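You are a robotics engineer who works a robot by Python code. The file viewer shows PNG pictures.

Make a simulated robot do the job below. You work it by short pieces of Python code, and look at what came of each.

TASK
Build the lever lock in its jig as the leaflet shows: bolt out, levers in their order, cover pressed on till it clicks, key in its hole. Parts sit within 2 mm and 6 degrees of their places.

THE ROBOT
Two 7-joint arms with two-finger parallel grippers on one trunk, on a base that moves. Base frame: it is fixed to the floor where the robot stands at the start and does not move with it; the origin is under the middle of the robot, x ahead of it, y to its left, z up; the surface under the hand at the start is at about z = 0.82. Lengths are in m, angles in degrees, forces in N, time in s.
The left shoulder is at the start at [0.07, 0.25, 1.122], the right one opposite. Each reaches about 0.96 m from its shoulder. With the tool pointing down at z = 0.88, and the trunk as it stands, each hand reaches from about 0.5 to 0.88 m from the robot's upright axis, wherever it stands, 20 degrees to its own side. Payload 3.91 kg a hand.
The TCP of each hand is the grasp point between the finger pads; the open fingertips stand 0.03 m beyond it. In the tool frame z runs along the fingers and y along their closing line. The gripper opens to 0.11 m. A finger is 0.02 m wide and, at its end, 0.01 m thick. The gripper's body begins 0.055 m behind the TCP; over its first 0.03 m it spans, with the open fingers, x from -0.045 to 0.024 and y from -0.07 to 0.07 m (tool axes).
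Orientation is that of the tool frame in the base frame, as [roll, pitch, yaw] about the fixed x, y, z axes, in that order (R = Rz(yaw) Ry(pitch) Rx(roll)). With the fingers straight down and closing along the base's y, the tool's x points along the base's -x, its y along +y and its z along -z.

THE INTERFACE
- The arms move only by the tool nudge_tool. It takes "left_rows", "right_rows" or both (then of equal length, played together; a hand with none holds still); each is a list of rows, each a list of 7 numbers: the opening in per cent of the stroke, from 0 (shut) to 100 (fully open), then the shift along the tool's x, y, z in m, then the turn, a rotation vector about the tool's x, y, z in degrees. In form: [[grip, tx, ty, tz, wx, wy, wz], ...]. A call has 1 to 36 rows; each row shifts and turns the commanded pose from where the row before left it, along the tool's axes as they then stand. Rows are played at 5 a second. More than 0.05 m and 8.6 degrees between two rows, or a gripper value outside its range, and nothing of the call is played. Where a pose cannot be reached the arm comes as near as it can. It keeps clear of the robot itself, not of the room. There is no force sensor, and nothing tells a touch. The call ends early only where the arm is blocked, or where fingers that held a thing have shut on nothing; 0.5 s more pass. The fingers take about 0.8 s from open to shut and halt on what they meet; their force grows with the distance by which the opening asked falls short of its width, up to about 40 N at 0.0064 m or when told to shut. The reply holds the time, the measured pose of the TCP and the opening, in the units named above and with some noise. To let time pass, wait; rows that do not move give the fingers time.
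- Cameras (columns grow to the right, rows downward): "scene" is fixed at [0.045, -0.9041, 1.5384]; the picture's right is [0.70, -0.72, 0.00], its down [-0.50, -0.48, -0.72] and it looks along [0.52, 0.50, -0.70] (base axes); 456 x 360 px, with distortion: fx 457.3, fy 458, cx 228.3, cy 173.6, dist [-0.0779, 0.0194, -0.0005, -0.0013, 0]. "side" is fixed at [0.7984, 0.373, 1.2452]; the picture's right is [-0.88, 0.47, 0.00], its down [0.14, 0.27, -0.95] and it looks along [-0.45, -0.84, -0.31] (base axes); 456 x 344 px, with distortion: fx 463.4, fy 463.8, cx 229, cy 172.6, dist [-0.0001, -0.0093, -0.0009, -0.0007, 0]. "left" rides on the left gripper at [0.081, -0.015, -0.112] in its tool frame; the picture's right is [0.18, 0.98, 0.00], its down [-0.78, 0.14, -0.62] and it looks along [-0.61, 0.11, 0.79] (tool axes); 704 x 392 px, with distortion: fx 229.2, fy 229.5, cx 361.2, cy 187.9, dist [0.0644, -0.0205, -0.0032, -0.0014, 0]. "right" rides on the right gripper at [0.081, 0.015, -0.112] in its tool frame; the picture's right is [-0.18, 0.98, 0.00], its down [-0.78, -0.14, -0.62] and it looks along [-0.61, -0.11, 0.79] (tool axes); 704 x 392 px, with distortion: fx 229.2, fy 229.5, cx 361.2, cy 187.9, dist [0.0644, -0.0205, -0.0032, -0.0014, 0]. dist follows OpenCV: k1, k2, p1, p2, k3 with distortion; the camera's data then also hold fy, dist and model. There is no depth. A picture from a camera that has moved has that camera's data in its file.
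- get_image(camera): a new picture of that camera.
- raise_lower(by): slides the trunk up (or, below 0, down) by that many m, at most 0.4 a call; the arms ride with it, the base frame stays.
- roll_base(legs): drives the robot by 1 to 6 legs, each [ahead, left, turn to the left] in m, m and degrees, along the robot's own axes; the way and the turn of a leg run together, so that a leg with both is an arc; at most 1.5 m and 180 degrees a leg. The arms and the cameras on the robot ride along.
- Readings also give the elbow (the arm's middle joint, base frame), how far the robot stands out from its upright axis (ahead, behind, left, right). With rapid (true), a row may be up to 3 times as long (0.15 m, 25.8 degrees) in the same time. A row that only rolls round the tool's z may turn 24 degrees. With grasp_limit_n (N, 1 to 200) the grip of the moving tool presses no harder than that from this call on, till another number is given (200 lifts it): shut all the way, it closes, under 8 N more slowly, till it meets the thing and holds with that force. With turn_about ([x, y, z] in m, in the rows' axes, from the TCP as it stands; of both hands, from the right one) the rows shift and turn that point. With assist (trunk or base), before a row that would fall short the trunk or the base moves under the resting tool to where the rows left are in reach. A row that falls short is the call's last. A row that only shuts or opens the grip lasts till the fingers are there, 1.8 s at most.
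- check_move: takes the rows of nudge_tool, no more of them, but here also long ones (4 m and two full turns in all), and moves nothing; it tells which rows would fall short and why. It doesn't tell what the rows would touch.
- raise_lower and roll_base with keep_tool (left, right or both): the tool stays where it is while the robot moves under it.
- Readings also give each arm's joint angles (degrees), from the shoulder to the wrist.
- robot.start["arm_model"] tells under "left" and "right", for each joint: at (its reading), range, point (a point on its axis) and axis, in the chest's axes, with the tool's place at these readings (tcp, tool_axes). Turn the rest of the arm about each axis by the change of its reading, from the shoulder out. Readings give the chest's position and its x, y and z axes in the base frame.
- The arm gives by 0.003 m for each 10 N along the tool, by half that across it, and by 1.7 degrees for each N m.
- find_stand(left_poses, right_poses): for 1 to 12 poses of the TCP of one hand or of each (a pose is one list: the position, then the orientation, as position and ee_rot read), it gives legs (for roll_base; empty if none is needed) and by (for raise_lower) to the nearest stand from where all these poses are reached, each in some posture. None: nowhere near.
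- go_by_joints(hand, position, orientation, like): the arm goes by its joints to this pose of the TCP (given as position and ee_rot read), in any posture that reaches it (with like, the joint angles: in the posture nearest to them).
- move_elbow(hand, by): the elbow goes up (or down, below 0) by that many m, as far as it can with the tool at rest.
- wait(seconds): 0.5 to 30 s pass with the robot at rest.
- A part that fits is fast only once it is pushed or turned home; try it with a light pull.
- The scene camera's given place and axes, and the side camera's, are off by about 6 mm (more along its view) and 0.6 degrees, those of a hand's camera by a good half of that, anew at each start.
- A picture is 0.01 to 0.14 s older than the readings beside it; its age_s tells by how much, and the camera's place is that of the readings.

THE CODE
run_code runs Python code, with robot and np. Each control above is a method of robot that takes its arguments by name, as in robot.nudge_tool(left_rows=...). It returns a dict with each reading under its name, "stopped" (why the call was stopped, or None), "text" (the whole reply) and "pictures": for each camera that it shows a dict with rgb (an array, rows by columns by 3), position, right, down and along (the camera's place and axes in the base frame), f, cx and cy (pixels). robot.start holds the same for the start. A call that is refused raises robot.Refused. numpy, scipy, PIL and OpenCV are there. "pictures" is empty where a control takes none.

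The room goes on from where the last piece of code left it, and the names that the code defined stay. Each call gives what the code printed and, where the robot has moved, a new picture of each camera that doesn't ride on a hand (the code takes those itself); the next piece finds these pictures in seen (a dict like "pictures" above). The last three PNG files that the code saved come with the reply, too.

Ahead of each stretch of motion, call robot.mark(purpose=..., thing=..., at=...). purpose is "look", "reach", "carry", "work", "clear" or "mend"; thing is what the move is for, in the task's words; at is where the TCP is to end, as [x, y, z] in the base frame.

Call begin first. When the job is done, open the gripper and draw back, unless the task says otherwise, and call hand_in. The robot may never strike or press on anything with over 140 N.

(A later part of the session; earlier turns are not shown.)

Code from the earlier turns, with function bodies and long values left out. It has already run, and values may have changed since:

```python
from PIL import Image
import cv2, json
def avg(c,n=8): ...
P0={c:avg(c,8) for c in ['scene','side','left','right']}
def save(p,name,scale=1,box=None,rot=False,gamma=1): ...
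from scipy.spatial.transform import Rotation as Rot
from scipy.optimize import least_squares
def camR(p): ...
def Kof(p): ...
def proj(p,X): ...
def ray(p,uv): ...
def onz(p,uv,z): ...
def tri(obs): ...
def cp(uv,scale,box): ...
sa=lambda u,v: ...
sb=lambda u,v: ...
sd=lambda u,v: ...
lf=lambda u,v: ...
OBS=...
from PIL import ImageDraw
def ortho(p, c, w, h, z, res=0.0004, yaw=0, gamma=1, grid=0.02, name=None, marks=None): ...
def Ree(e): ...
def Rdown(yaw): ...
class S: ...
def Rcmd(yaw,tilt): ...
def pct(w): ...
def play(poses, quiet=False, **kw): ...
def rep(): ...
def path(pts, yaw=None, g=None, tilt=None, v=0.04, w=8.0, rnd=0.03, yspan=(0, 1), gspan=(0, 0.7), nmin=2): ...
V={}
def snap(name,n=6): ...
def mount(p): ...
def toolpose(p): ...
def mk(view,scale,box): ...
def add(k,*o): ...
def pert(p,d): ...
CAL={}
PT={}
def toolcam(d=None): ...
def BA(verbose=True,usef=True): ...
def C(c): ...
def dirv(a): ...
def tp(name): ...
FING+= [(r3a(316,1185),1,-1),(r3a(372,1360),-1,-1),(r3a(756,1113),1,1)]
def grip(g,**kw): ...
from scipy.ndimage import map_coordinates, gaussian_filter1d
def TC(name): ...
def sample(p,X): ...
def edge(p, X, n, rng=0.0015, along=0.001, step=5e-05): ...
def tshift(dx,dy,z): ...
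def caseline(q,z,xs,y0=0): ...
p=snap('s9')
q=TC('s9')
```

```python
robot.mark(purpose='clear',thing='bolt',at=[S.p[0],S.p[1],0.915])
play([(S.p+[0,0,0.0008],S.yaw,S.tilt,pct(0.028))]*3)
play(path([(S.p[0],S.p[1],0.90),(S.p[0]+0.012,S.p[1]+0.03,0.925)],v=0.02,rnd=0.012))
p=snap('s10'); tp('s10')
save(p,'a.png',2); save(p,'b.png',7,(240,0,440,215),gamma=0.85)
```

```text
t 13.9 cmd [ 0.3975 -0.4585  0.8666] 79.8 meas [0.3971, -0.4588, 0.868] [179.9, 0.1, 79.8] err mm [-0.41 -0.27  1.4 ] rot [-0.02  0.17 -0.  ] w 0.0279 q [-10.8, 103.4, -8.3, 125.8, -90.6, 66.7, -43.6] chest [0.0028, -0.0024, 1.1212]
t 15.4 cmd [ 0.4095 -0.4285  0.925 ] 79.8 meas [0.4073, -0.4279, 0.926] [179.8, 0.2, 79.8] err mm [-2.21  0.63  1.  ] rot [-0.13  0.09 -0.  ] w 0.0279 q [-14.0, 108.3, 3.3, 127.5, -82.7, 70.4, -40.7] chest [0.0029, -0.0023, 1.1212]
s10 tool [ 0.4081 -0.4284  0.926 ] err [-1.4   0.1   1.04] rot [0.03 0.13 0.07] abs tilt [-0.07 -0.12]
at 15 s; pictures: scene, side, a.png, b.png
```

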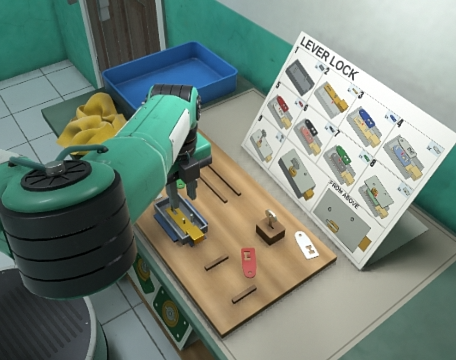

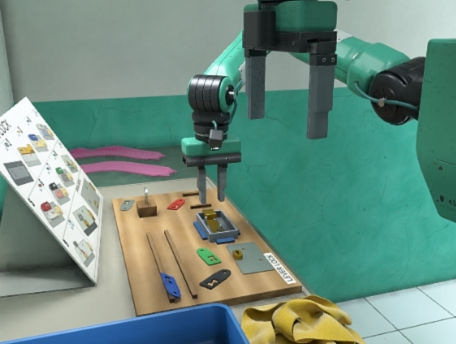

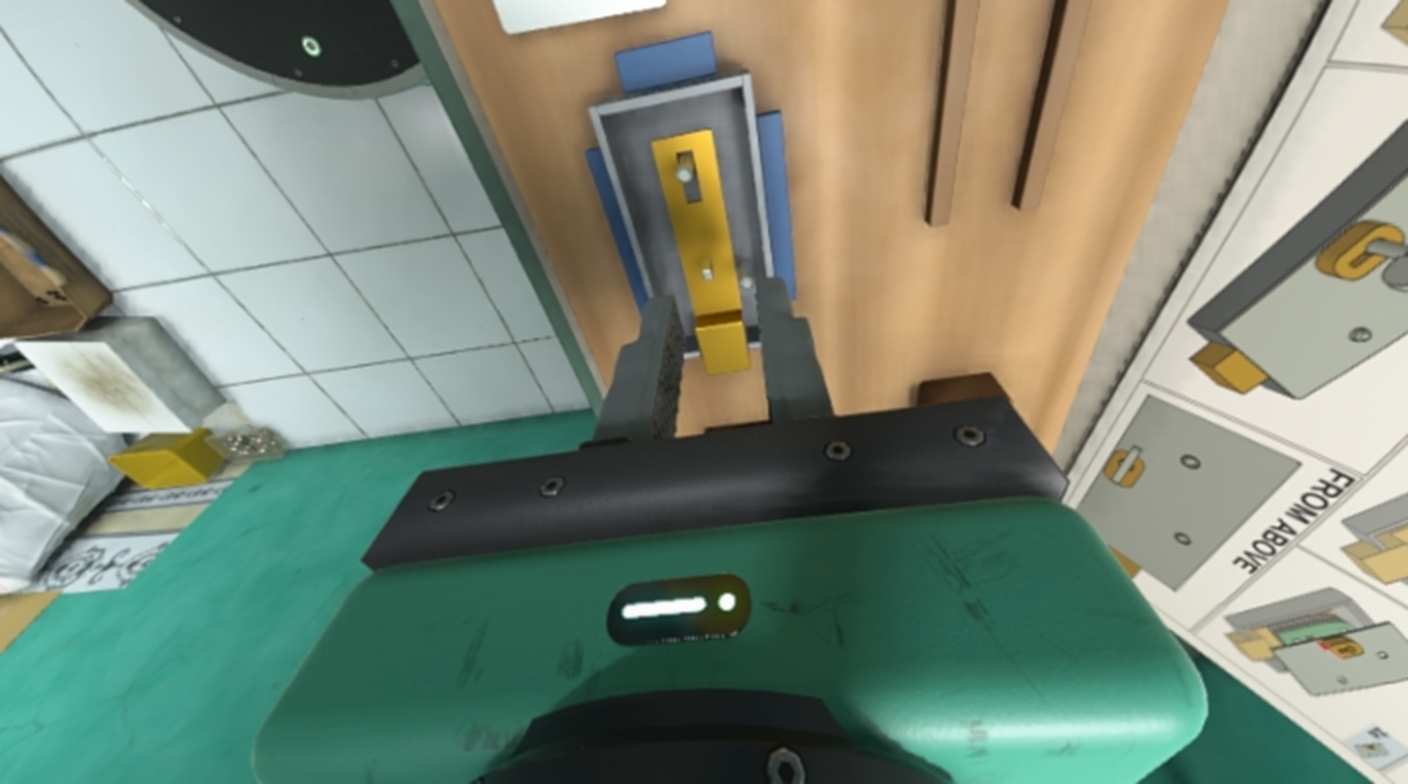

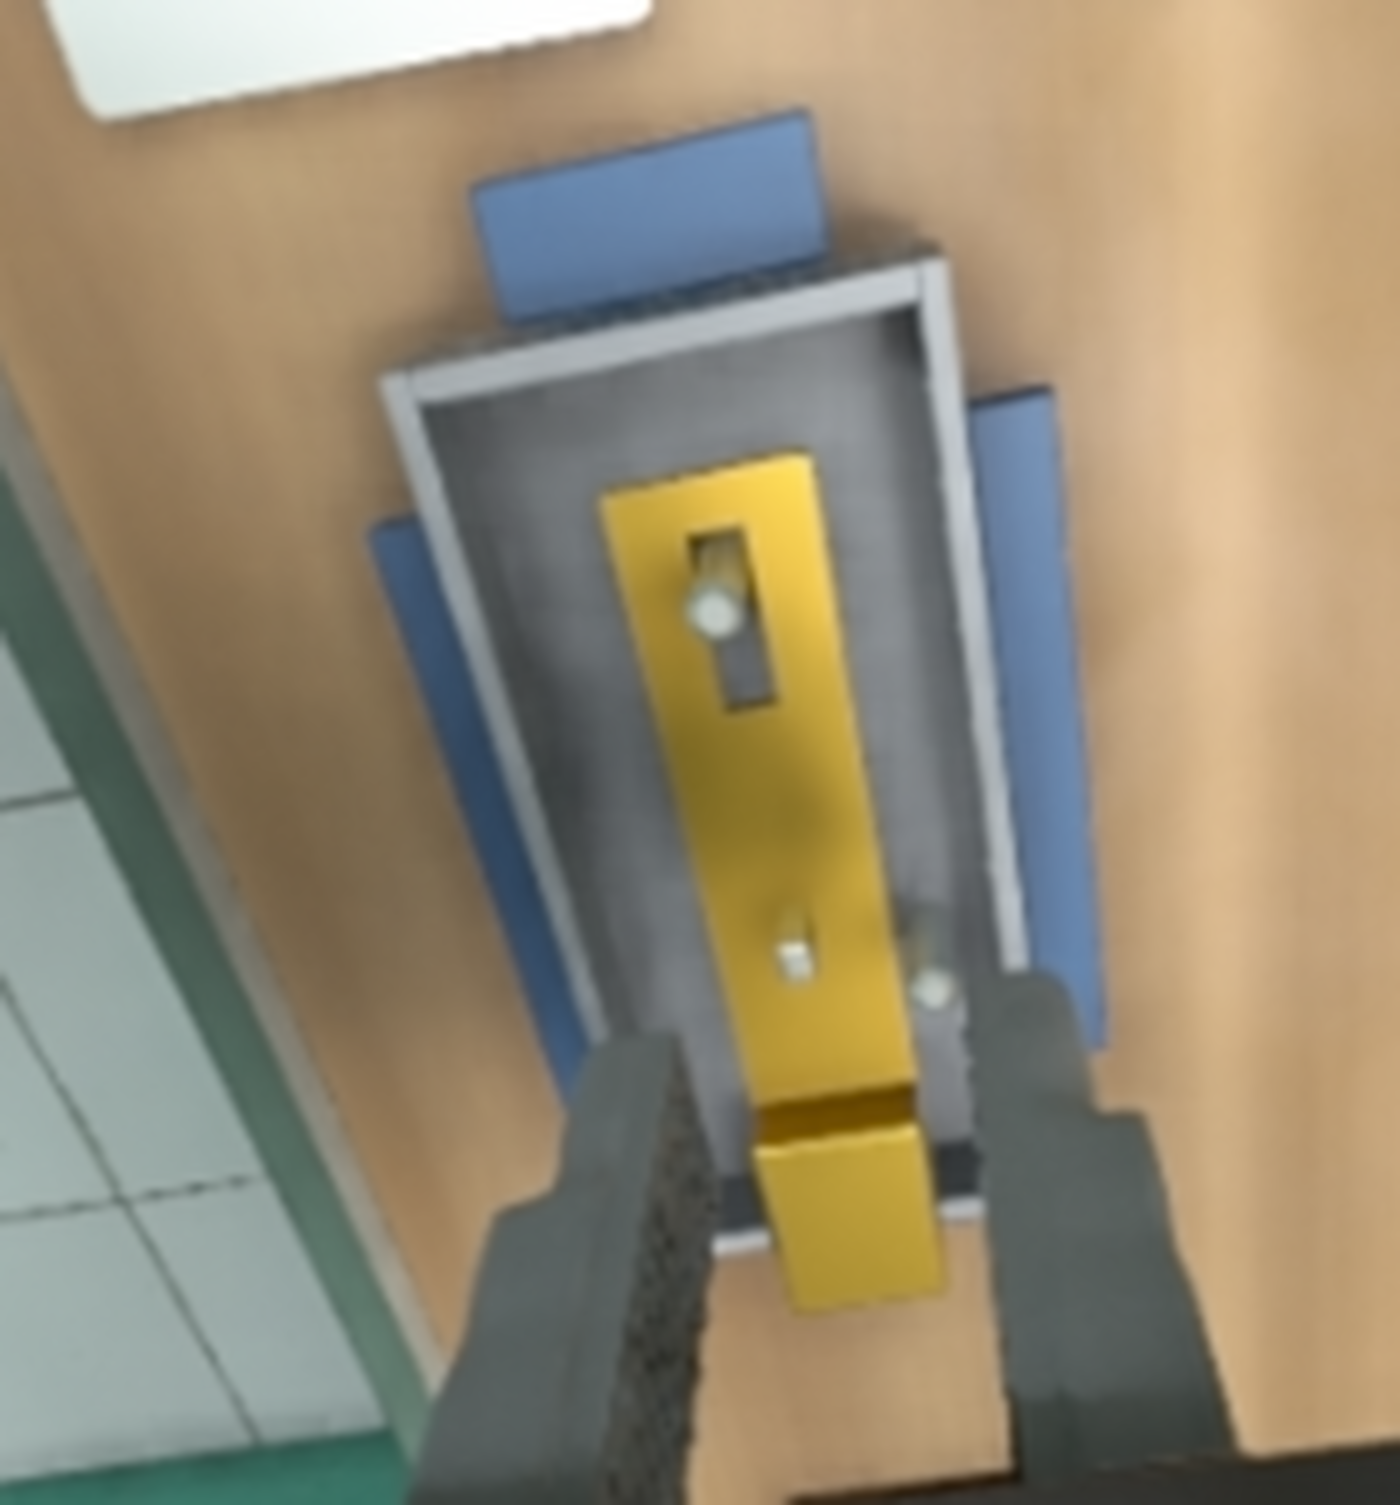

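```python
r10=mk('s10',7,(240,0))
for k,o in {'pin1':r10(715,612),'pin2':r10(932,990),'case_nl':r10(378,377),'case_fl':r10(946,256)}.items(): add(k,o)
B=PT['blue_h']-dirv(86)*0.031
robot.mark(purpose='reach',thing='blue lever',at=[B[0],B[1],0.868])
mid=(S.p+B)/2; mid[2]=0.925
play(path([mid],yaw=83,g=pct(0.042)))
p=snap('s11'); tp('s11')
play(path([(B[0],B[1],0.915),(B[0],B[1],0.892)],yaw=86))
p=snap('s12'); tp('s12')
save(V['s11'],'a.png',2); save(p,'b.png',2); save(p,'c.png',9,(290,70,430,215),gamma=0.85)
```

```text
t 16.6 cmd [ 0.4901 -0.3428  0.925 ] 83.0 meas [0.4883, -0.3406, 0.9261] [179.6, 0.1, 82.7] err mm [-1.82  2.18  1.1 ] rot [-0.05 -0.13 -0.3 ] w 0.0419 q [-40.2, 128.6, 25.3, 119.7, -73.5, 58.4, -35.9] chest [0.0047, -0.0017, 1.1227]
s11 tool [ 0.4897 -0.3413  0.9247] err [-0.45  1.53 -0.3 ] rot [ 0.05 -0.14 -0.16] abs tilt [-0.05 -0.39]
t 18.1 cmd [ 0.5707 -0.257   0.892 ] 86.0 meas [0.5686, -0.2566, 0.8956] [179.9, 0.0, 85.8] err mm [-2.13  0.43  3.6 ] rot [ 0.09  0.15 -0.2 ] w 0.0419 q [-57.3, 142.3, 38.8, 105.9, -70.1, 56.6, -35.3] chest [0.005, -0.0007, 1.1232]
s12 tool [ 0.5701 -0.2568  0.8936] err [-0.62  0.22  1.64] rot [0.24 0.08 0.01] abs tilt [ 0.14 -0.17]
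at 18 s; pictures: scene, side, a.png, b.png, c.png
```

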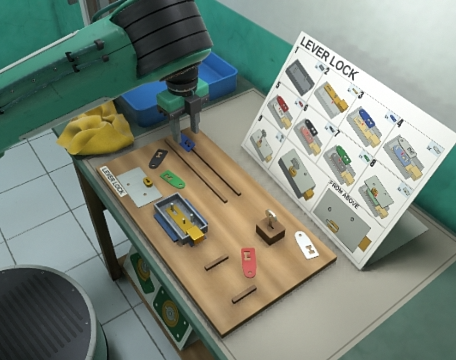

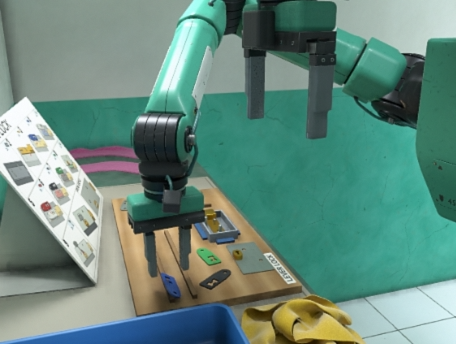

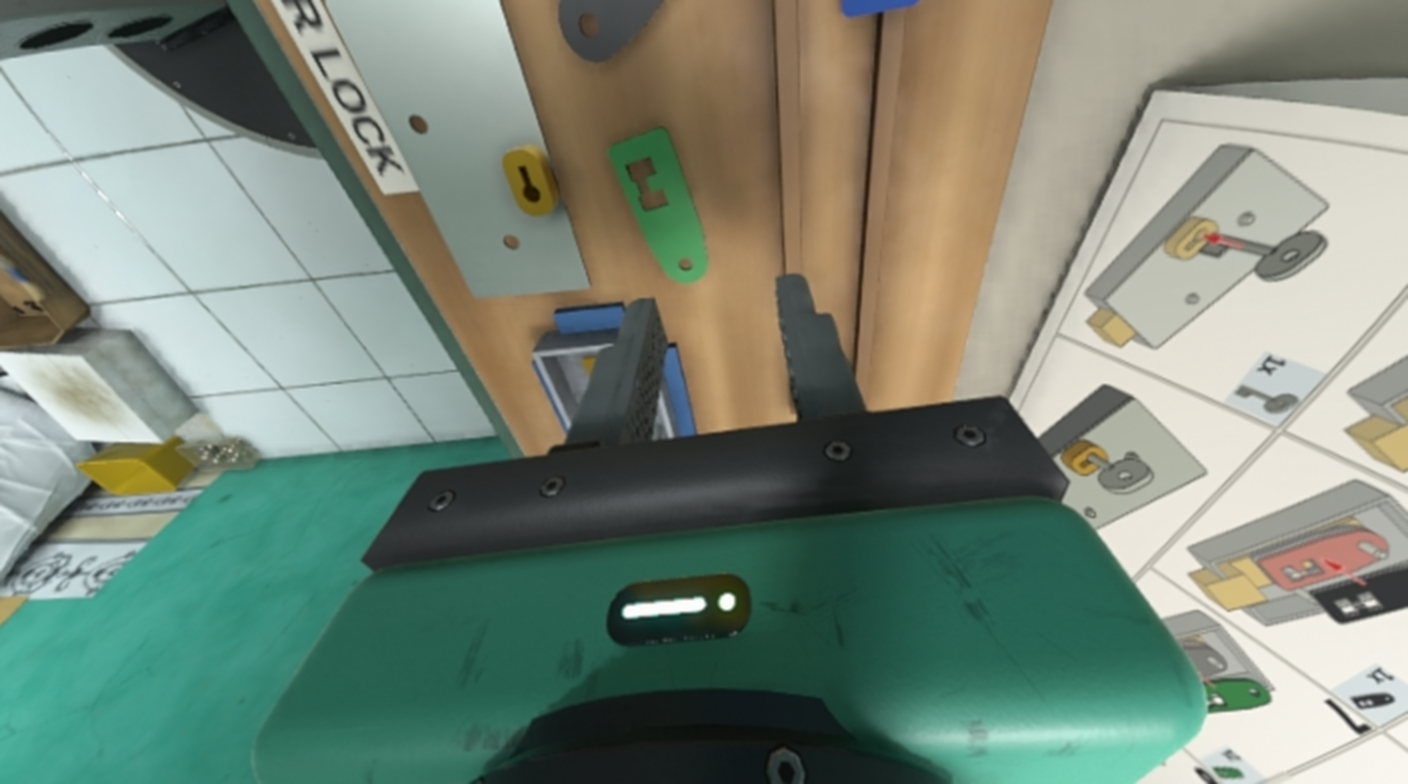

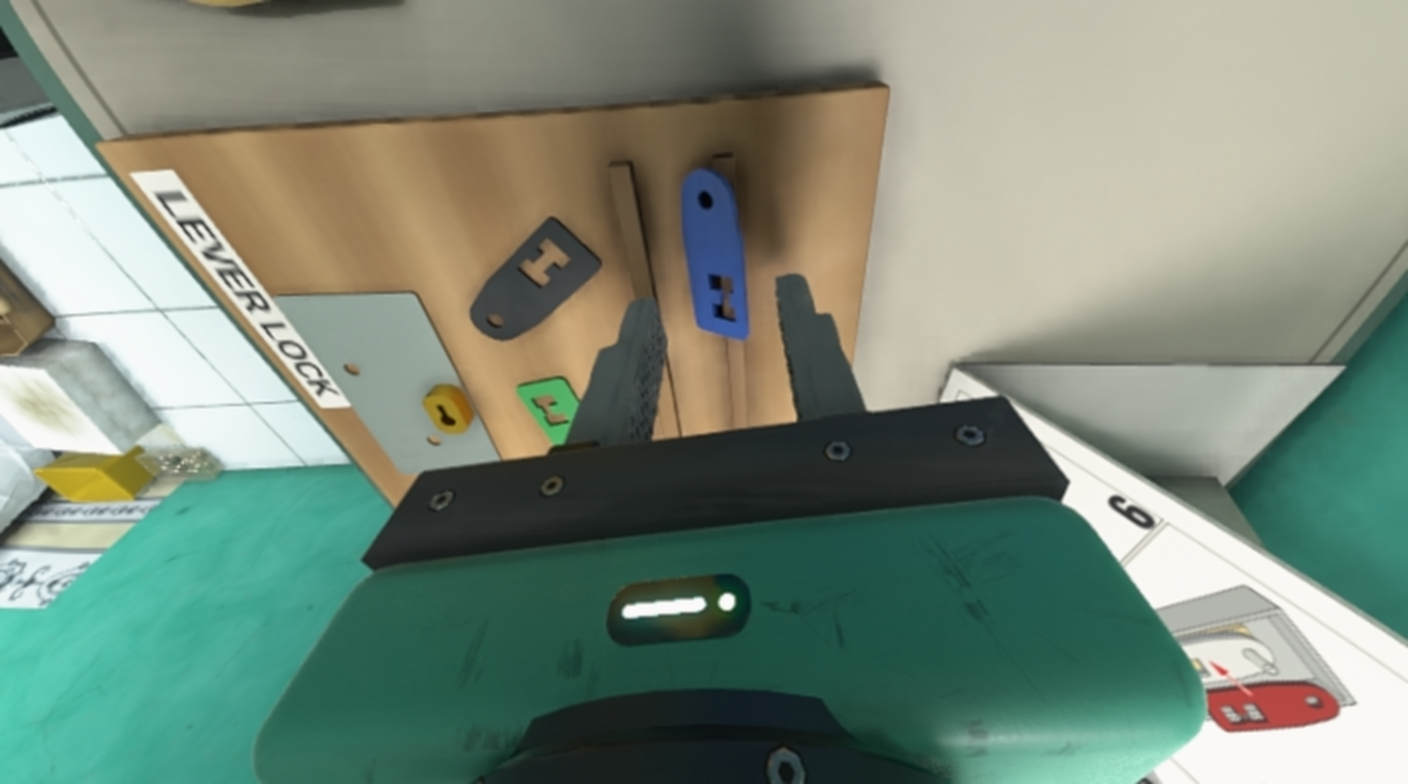

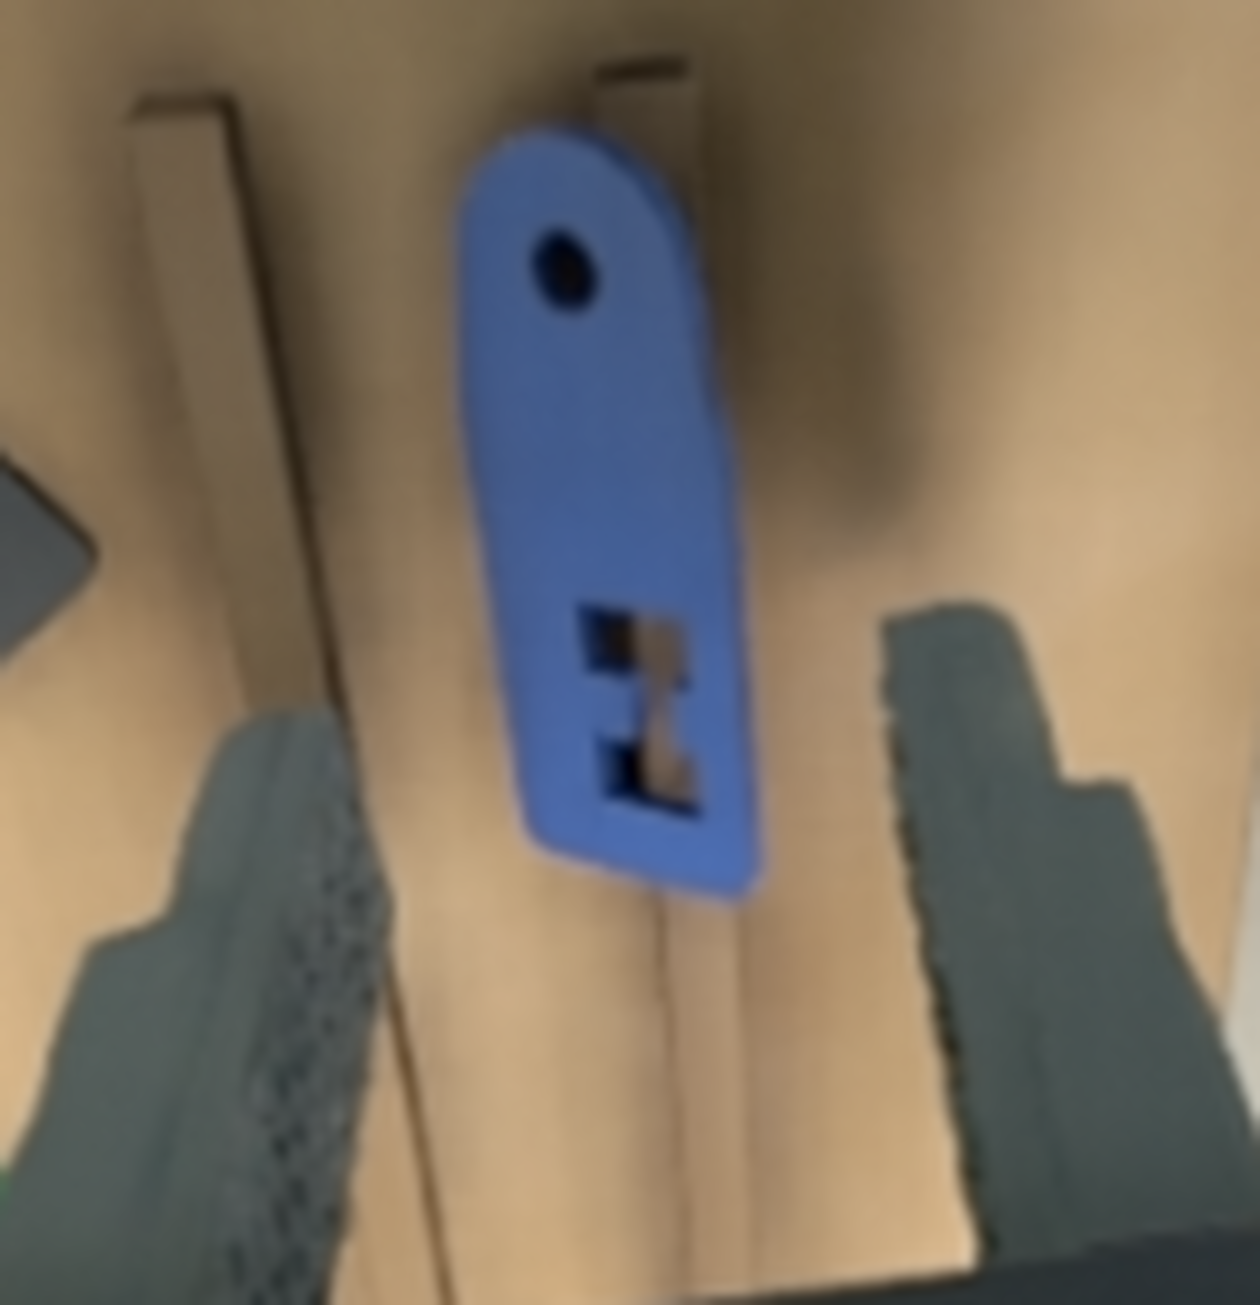

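```python
F1={c:avg(c,8) for c in ['scene','side','left']}
ortho(C('s11'),(0.468,-0.322),0.09,0.06,0.8345,res=0.00007,yaw=-10,name='a.png',grid=0.01)
ortho(C('s12'),(0.485,-0.243),0.09,0.09,0.8345,res=0.00007,yaw=-10,name='b.png',grid=0.01)
a=Image.fromarray(np.clip(cv2.resize(F1['scene']['rgb'][125:175,165:215],None,fx=14,fy=14,interpolation=cv2.INTER_LANCZOS4),0,255).astype(np.uint8))
b=Image.fromarray(np.clip(cv2.resize(F1['side']['rgb'][260:310,145:195],None,fx=14,fy=14,interpolation=cv2.INTER_LANCZOS4),0,255).astype(np.uint8))
im=Image.new('RGB',(1400,700)); im.paste(a,(0,0)); im.paste(b,(700,0)); im.save('c.png')
```

```text
at 18 s; pictures: a.png, b.png, c.png
```

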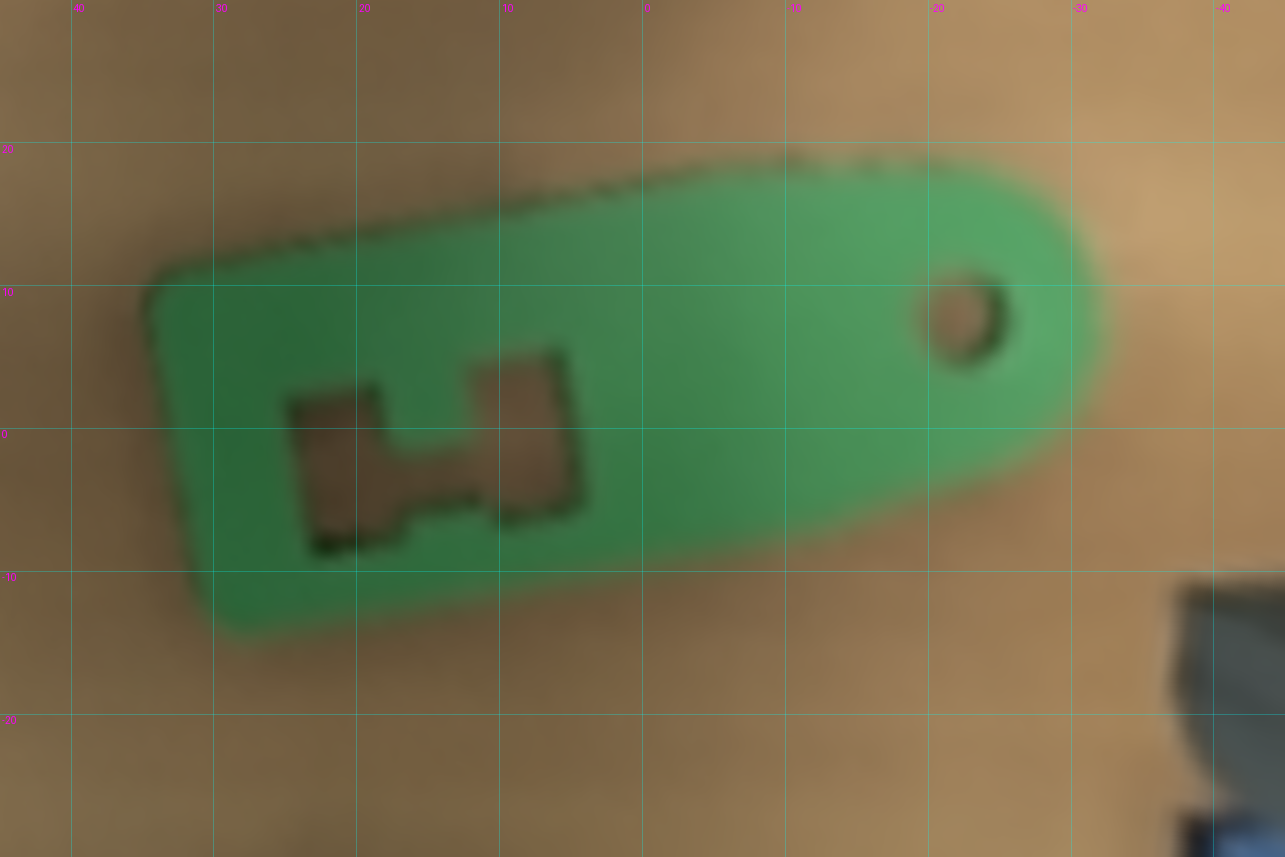

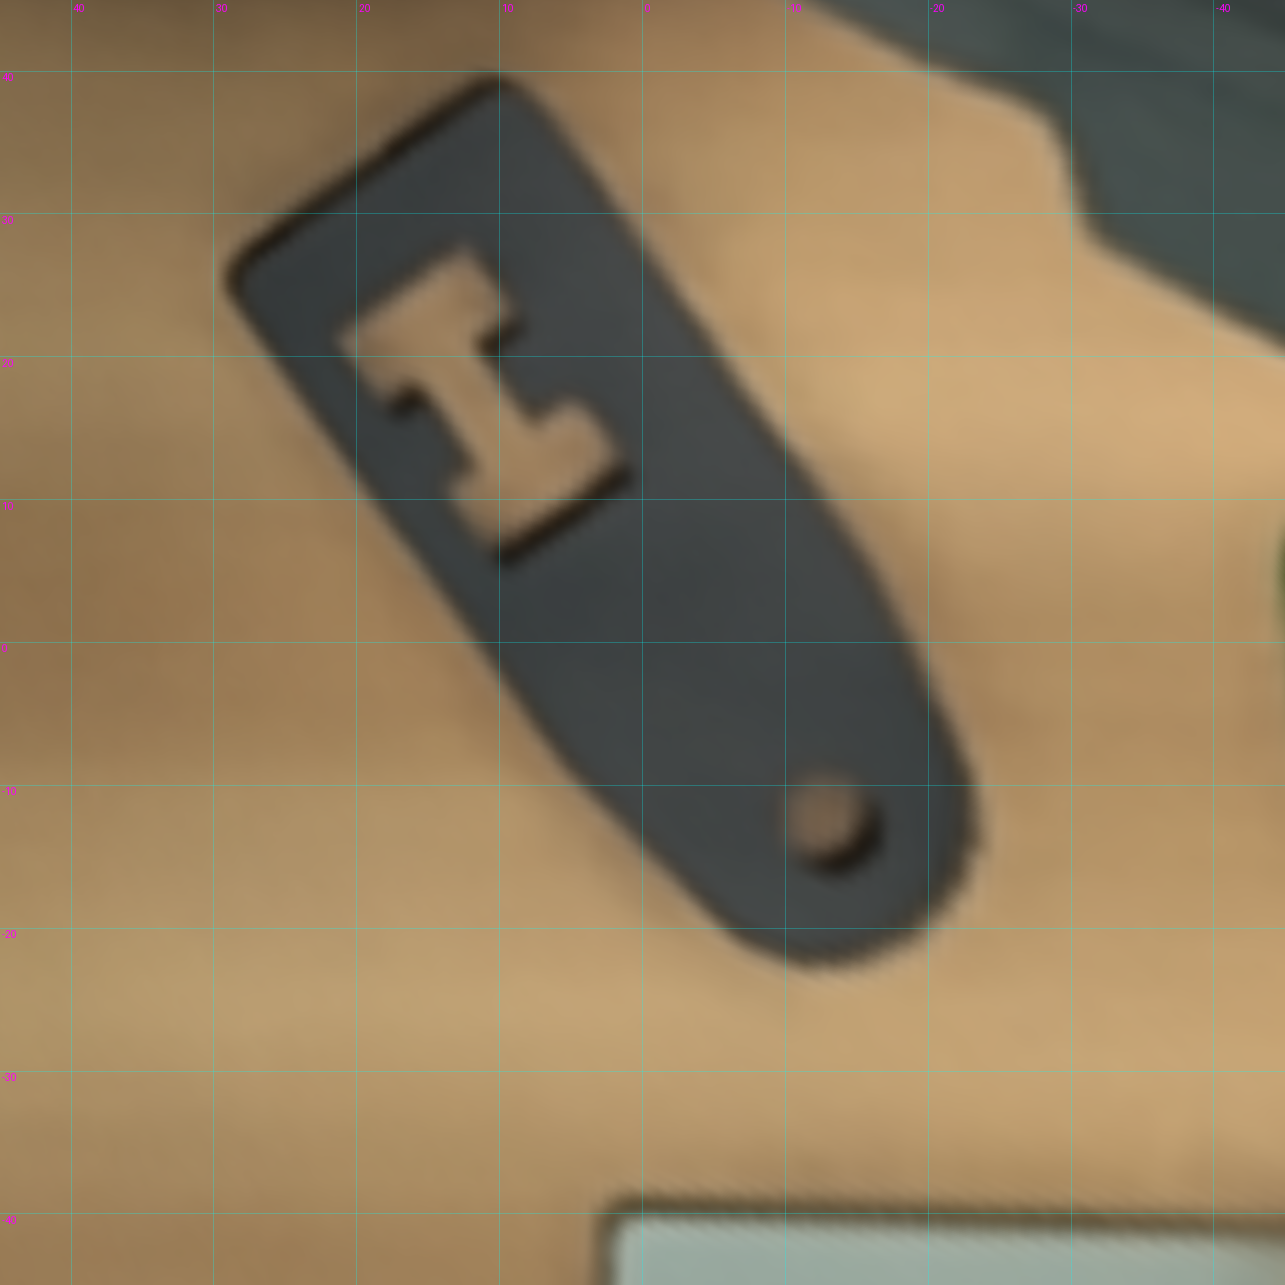

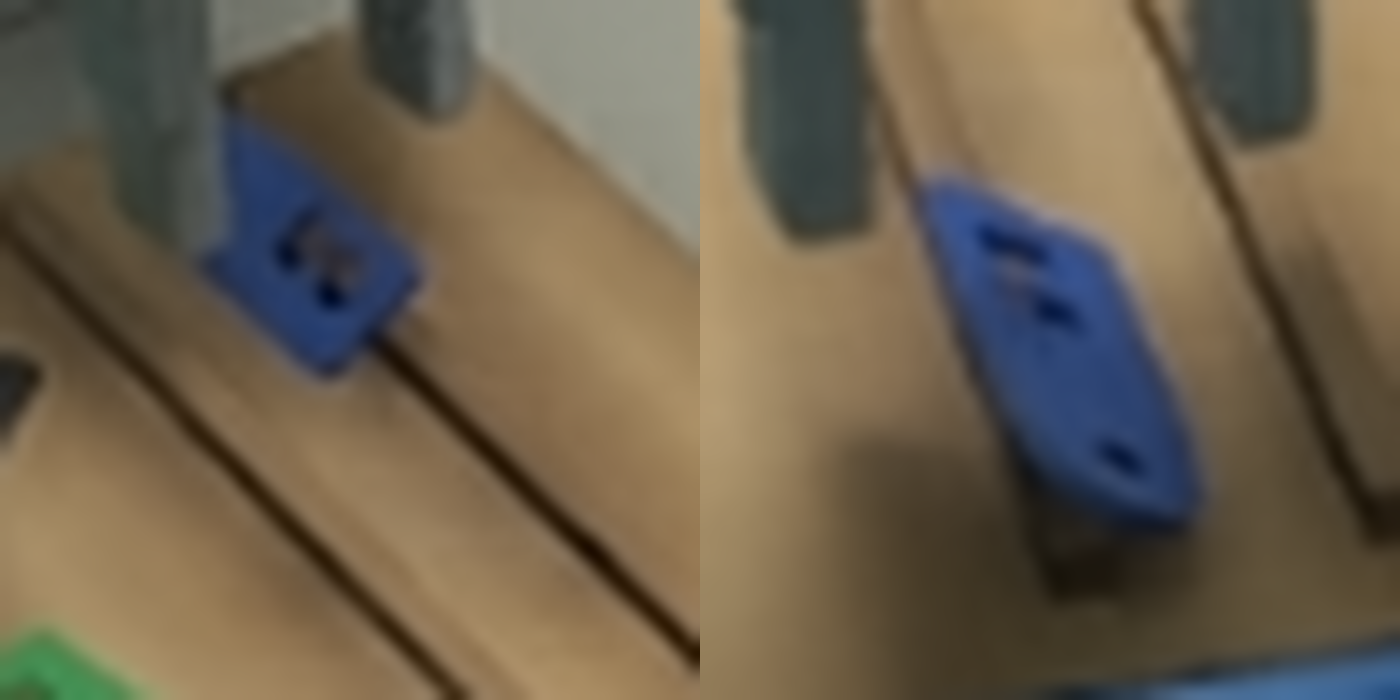

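```python
r11=mk('s11',2,(0,0)); r12=mk('s12',2,(0,0))
def fromortho(view,c,w,h,z,res,yaw,u,v):
    W=int(w/res);H=int(h/res); X=np.array([c[0],c[1],z])+dirv(yaw)*(H/2-v)*res+dirv(yaw+90)*(W/2-u)*res
    return (view,proj(C(view),X))
add('green_h',fromortho('s11',(0.468,-0.322),0.09,0.06,0.8345,0.00007,-10,962,319))
add('black_h',fromortho('s12',(0.485,-0.243),0.09,0.09,0.8345,0.00007,-10,834,828),r11(588.5,25))
add('cov_h1',r11(418,124),r12(352,368.5)); add('cov_h2',r11(511,242),r12(433.5,440.5))
add('case_nl',r11(532.5,351)); add('b_nl',r12(95,148)); add('b_fl',r12(890,86)); add('leaf_bl',r11(1153,90),r12(952,365))
add('blue_h',mk('s12',9,(290,70))(565,271))
def truepose_cam(c,d,m):
    # tool pose = commanded pose + d (base axes)
    p,R=V[c]['cmd']; R=Rot.from_rotvec(d[3:]).as_matrix()@R; p=p+d[:3]
    t=toolcam(m); q=dict(V[c]); q['position']=p+R@t['position']; q['right'],q['down'],q['along']=(R@camR(t)).T; q['T']=(p,R); return q
def readerr(c):
    p,R=toolpose(V[c]); pc,Rc=V[c]['cmd']
    return np.r_[p-pc,Rot.from_matrix(R@Rc.T).as_rotvec()], np.r_[V[c]['tcp']-pc,Rot.from_matrix(Ree(V[c]['rot'])@Rc.T).as_rotvec()]
def prior(c):
    a,b=readerr(c); return 0.45*a+0.25*b+0.3*np.array([-1,0.3,0.4,0,2,0])*1e-3
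def BA(verbose=True):
    names=[k for k in OBS if len(OBS[k])>=2]; views=sorted({c for k in names for c,_ in OBS[k] if c in V}); fx=['scene','side','left']
    blocks=['m']+fx+views
    X0=np.array([PT[k] if k in PT else tri([(C(c),uv) for c,uv in OBS[k]])[0] for k in names])
    idx={c:([i for i,k in enumerate(names) for cc,uv in OBS[k] if cc==c],np.array([uv for k in names for cc,uv in OBS[k] if cc==c])) for c in fx+views}
    PR={c:prior(c) for c in views}; I=names.index
    def unpack(x): return {b:x[6*i:6*i+6]*1e-3 for i,b in enumerate(blocks)},x[6*len(blocks):6*len(blocks)+4]*1e-3,x[6*len(blocks)+4:].reshape(-1,3)*1e-3
    def f(x,det=False):
        D,fo,X=unpack(x); o=[];E={}
        for c in fx+views:
            q=truepose_cam(c,D[c],D['m']) if c in V else pert(P0[c],D[c])
            e=proj(q,X[idx[c][0]])-idx[c][1]; E[c]=e; o.append(e.ravel()/0.35)
            o.append((D[c]-PR[c])/np.r_[[6e-4]*3,[1.6e-3]*3] if c in V else D[c]/np.r_[[5e-3]*3,[8e-3]*3])
        o.append(D['m']/np.r_[[2.5e-3]*3,[5e-3]*3]); o.append(fo[:3]/3e-4)
        o.append(np.array([(X[I(k),2]-0.832-fo[3]-h)/4e-4 for k,h in HZ.items()]))
        tc=toolcam(D['m'])
        e=np.array([proj(tc,np.array([sx*(0.01+fo[0]),sy*(V[c]['w']/2+fo[1]),0.03+fo[2]]))-uv for (c,uv),sx,sy in FING]); E['f']=e
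        o.append(e.ravel()/0.35)
        return E if det else np.concatenate(o)
    x0=np.r_[np.zeros(6*len(blocks)+4),X0.ravel()*1e3]; x0[:6]=CAL['m']*1e3
    s=least_squares(f,x0,loss='soft_l1',f_scale=2,max_nfev=25)
    D,fo,X=unpack(s.x); CAL.update(D); PT.update(dict(zip(names,X)))
    sd_=np.sqrt(np.diag(np.linalg.inv(s.jac.T@s.jac))); E=f(s.x,True)
    print('mount',D['m']*1e3,'sd',sd_[:6],'tool pos',toolcam()['position'],'fo',fo*1e3)
    for c in fx+views:
        print(c,np.round(D[c]*1e3,2),'rms',round(np.sqrt((E[c]**2).mean()),2),[(names[i],np.round(e,1)) for i,e in zip(idx[c][0],E[c]) if np.abs(e).max()>0.9])
    if verbose:
        for i,k in enumerate(names): print(k,X[i],end='; ')
HZ={'b_nl':0,'b_nr':0,'b_fl':0,'b_fr':0,'case_nl':.02,'case_nr':.02,'case_fl':.02,'case_fr':.02,'bt_l':.003,'bt_r':.003,'slot1':.003,'slot2':.003,'slot3':.003,'slot4':.003}
def C(c):
    if c in V: return truepose_cam(c,CAL.get(c,prior(c)),CAL['m'])
    return pert(P0[c],CAL[c])
M_old=CAL['m'].copy()
BA()
```

```text
mount [ 2.0241  0.9047 -3.8526 -0.7685 -1.655   1.9495] sd [0.285  0.3625 0.7404 1.8007 1.5653 1.3766] tool pos [ 0.0824  0.0168 -0.1156] fo [-0.6559  0.6324  0.0744  0.0277]
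scene [-5.94 -1.37 -6.03 -0.38  5.18  4.04] rms 0.26 []
side [ 1.77  1.21  2.2  -2.72  2.28  0.7 ] rms 0.36 [('pin2', array([ 0.3, -0.9])), ('head_in_l', array([-0.2, -0.9])), ('head_in_r', array([-1.2,  0. ]))]
left [ 1.08  2.81 -6.05 -6.79 -0.74  5.39] rms 0.68 [('b_fl', array([-0.6,  1.7]))]
s0 [-0.4  -0.42 -0.25  0.02  2.35  0.19] rms 0.23 []
s1 [-1.46  0.21  1.43  2.48  5.34  4.02] rms 0.26 []
s10 [-0.78  0.42  0.01 -0.36  1.68  0.89] rms 0.2 []
s11 [-1.53  1.13  0.18 -0.16 -0.69 -3.19] rms 0.13 []
s12 [-0.93  0.1   2.69  1.23  1.64 -0.8 ] rms 0.14 []
s2 [-0.89  0.35  0.4   2.    3.76  0.21] rms 0.21 []
s3 [-0.53  1.   -0.66  2.67  3.44  0.09] rms 0.17 []
s4 [-0.59  0.34  0.    3.01  3.64  1.31] rms 0.12 []
b_nl [ 0.3748 -0.1625  0.8321]; b_nr [ 0.2866 -0.6505  0.832 ]; b_fr [ 0.5498 -0.6999  0.8319]; b_fl [ 0.6399 -0.2096  0.8319]; red_h [ 0.4068 -0.605   0.836 ]; white_h [ 0.5397 -0.6186  0.8349]; black_h [ 0.4696 -0.2542  0.8354]; green_h [ 0.4705 -0.3459  0.8349]; cov_h1 [ 0.3925 -0.2621  0.8349]; cov_h2 [ 0.399  -0.3124  0.8355]; pin1 [ 0.4091 -0.3903  0.8562]; pin2 [ 0.4171 -0.4403  0.8555]; case_nl [ 0.3857 -0.3599  0.8517]; case_fl [ 0.4422 -0.3701  0.8519]; case_nr [ 0.3658 -0.4691  0.8521]; case_fr [ 0.4222 -0.4794  0.8521]; blue_h [ 0.5733 -0.2252  0.8421]; stump [ 0.4881 -0.4803  0.848 ]; notch_n [ 0.3812 -0.4722  0.8515]; notch_f [ 0.4061 -0.4767  0.8514]; bt_l [ 0.4635 -0.4315  0.8353]; bt_r [ 0.4869 -0.4254  0.8351]; slot1 [ 0.4734 -0.435   0.8352]; slot2 [ 0.4799 -0.4334  0.8349]; slot3 [ 0.4845 -0.4526  0.8349]; slot4 [ 0.4781 -0.4541  0.8352]; head_tip_l [ 0.49   -0.5372  0.8483]; head_tip_r [ 0.5127 -0.5321  0.8472]; head_in_l [ 0.4835 -0.5093  0.8474]; head_in_r [ 0.5057 -0.5044  0.8469]; head_base_l [ 0.4831 -0.5098  0.834 ]; jig_a [ 0.3744 -0.4834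  0.8343]; jig_b [ 0.4088 -0.4896  0.8343]; jig_c [ 0.4352 -0.4667  0.8366]; rail1 [ 0.4987 -0.4517  0.8347]; rail2 [ 0.5343 -0.4584  0.8331]; blk_b [ 0.488  -0.5465  0.8335]; blk_t [ 0.4875 -0.5472  0.8556]; leaf_bl [ 0.6698 -0.3415  0.8225];
at 18 s; pictures: none, as the robot has not moved
```

```python
TH=0.0025
def lever_contour():
    pts=[];nr=[]
    def seg(a,b,n):
        a=np.array(a,float);b=np.array(b,float);d=(b-a)/np.linalg.norm(b-a)
        for t in np.linspace(0,1,n): pts.append(a+(b-a)*t); nr.append([d[1],-d[0]])
    seg((18,-13),(52,-13),14); seg((56,-9),(56,9),8); seg((52,13),(18,13),14)
    for a in np.radians(np.linspace(105,255,13)): pts.append([10*np.cos(a),10*np.sin(a)]); nr.append([np.cos(a),np.sin(a)])
    no=len(pts)
    for a in np.radians(np.arange(0,360,30)): pts.append([3.4*np.cos(a),3.4*np.sin(a)]); nr.append([-np.cos(a),-np.sin(a)])
    return np.c_[np.array(pts)*1e-3,np.zeros(len(pts))],np.c_[np.array(nr),np.zeros(len(pts))],np.arange(len(pts))<no
LEV=lever_contour()
def measure_edges(p,model,pos,R,th,rng=3,mask=None):
    Pm,Nm,outer=model; X=pos+Pm@R.T; N=Nm@R.T
    facing=((p['position']-X)*N).sum(1)>0
    Pm=Pm.copy(); Pm[facing&outer,2]-=th; X=pos+Pm@R.T
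    T=np.cross(R[:,2],N); uv=proj(p,X); t=proj(p,X+T*1e-4)-uv; t/=np.linalg.norm(t,axis=1)[:,None]+1e-12; n=np.c_[t[:,1],-t[:,0]]
    s=np.arange(-rng-2,rng+2.01,0.1)
    U=uv[:,None,None,:]+s[None,:,None,None]*n[:,None,None,:]+np.array([-1,0,1.])[None,None,:,None]*t[:,None,None,:]
    I=np.stack([map_coordinates(p['rgb'][...,c],[U[...,1],U[...,0]],order=1,mode='nearest') for c in range(3)],-1).mean(2)
    G=np.linalg.norm(gaussian_filter1d(I,5,axis=1,order=1),axis=2); G[:,np.abs(s)>rng]=0
    i=G.argmax(1); ok=(G.max(1)>0.6)&(np.abs(s[i])<rng-0.05)&(uv[:,1]>2)
    if mask is not None: ok&=mask(p,X)
    return Pm[ok],(uv+s[i][:,None]*n)[ok],n[ok]
def finger_mask(p,X):
    if 'w' not in p: return np.ones(len(X),bool)
    m=np.zeros((392,704),np.uint8); tc=toolcam()
    for sy in (-1,1):
        for z0,z1,th,xw in [(0.03,0,0.0095,0.0098),(0,-0.055,0.0145,0.011)]:
            c=np.array([[x,sy*(p['w']/2+y),z] for x in(-xw,xw) for y in (0.0004,th) for z in (z0,z1)])
            cv2.fillConvexPoly(m,cv2.convexHull(np.round(proj(tc,c)).astype(np.int32)),1)
    cv2.fillConvexPoly(m,np.array([[205,233],[505,195],[610,392],[120,392]],np.int32),1)
    m=cv2.dilate(m,np.ones((5,5),np.uint8)); uv=np.clip(np.round(proj(p,X)).astype(int),0,[703,391])
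    return m[uv[:,1],uv[:,0]]==0
def fit(cams,model,pos,R,th,free=(0,1,2,3,4,5),rngs=(5,4,3,2,1.5),mask=finger_mask,sig=None):
    pos=np.array(pos,float); free=list(free)
    for rng in rngs:
        M=[measure_edges(p,model,pos,R,th,rng,mask) for p in cams]
        def app(x):
            d=np.zeros(6); d[free]=x; return pos+d[:3]*1e-3,Rot.from_rotvec(np.radians(d[3:])).as_matrix()@R
        def f(x):
            q,Q=app(x); return np.concatenate([((proj(p,q+m[0]@Q.T)-m[1])*m[2]).sum(1) for p,m in zip(cams,M)])
        s=least_squares(f,np.zeros(len(free)),loss='cauchy',f_scale=0.4 if rng<=3 else 1.0); e=f(s.x); pos,R=app(s.x)
    return pos,R,(round(float(np.median(np.abs(e))),2),len(e))
def lever_lines():
    o=[(15,-13),(53.5,-13),(56,-10.5),(56,10.5),(53.5,13),(15,13)]+[(10*np.cos(a),10*np.sin(a)) for a in np.radians(np.linspace(100,260,12))]+[(15,-13)]
    h=[(3.4*np.cos(a),3.4*np.sin(a)) for a in np.radians(np.arange(0,361,20))]
    w=[[(a,-3.3),(a+6.8,-3.3),(a+6.8,8.4),(a,8.4),(a,-3.3)] for a in (27.6,40.8)]
    return [np.c_[np.array(l)*1e-3,np.zeros(len(l))] for l in [o,h]+w]
def overlay(p,lines,size=700,margin=12,gamma=0.85):
    U=[proj(p,l) for l in lines]; A=np.concatenate(U); c=(A.min(0)+A.max(0))/2; h=(A.max(0)-A.min(0)).max()/2+margin; sc=size/(2*h)
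    M=np.array([[sc,0,-sc*(c[0]-h)],[0,sc,-sc*(c[1]-h)]])
    a=np.clip(cv2.warpAffine(p['rgb'].astype(np.float32),M,(size,size),flags=cv2.INTER_LANCZOS4),0,255)
    im=Image.fromarray((255*(a/255)**gamma).astype(np.uint8)); d=ImageDraw.Draw(im)
    for u in U: d.line([tuple(x) for x in (u-(c-h))*sc],fill=(255,0,255))
    return im
def tile(ims,name,n=2):
    w,h=ims[0].size; im=Image.new('RGB',(w*min(n,len(ims)),h*((len(ims)+n-1)//n)))
    for i,a in enumerate(ims): im.paste(a,(w*(i%n),h*(i//n)))
    im.save(name)
def Rz(a): return Rot.from_euler('z',a,degrees=True).as_matrix()
def eul(R): return np.round(Rot.from_matrix(R).as_euler('xyz',degrees=True),2)
def CF(c,F): q=C(c); q['rgb']=F[c]['rgb']; return q
g=fit([C('s11')],LEV,PT['green_h'],Rz(90.5),TH,free=(0,1,2,5)); print('green',g[0],eul(g[1]),g[2])
k=fit([C('s12')],LEV,PT['black_h'],Rz(26),TH,free=(0,1,2,5)); print('black',k[0],eul(k[1]),k[2])
R0=Rot.from_euler('xyz',[25,0,-98],degrees=True).as_matrix()
b1=fit([C('s12')],LEV,PT['blue_h'],R0,TH); print('blue1',b1[0],eul(b1[1]),b1[2])
cams=[C('s12'),CF('side',F1),C('left'),CF('scene',F1)]
b=fit(cams[:1]*2+cams[1:3],LEV,b1[0],b1[1],TH,rngs=(3,2,1.5)); print('blue',b[0],eul(b[1]),b[2])
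for c in [(15,-13,-2.5),(53.5,-13,-2.5),(15,13,0),(53.5,13,0)]: print(b[0]+b[1]@np.array(c)*1e-3)
tile([overlay(p,[b[0]+l@b[1].T for l in lever_lines()],600,6) for p in cams],'a.png')
tile([overlay(C('s11'),[g[0]+l@g[1].T for l in lever_lines()]),overlay(C('s12'),[k[0]+l@k[1].T for l in lever_lines()])],'b.png')
```

```text
green [ 0.4705 -0.346   0.8349] [ 0.    0.   89.89] (0.29, 61)
black [ 0.4694 -0.2545  0.8349] [ 0.    0.   25.56] (0.09, 55)
blue1 [ 0.5732 -0.225   0.8441] [ 33.47   0.84 -98.84] (0.17, 61)
blue [ 0.5731 -0.2254  0.843 ] [ 33.     0.29 -98.69] (0.19, 242)
[ 0.5614 -0.2387  0.8338]
[ 0.5556 -0.2768  0.8336]
[ 0.5816 -0.2419  0.85  ]
[ 0.5758 -0.28    0.8498]
at 18 s; pictures: a.png, b.png
```

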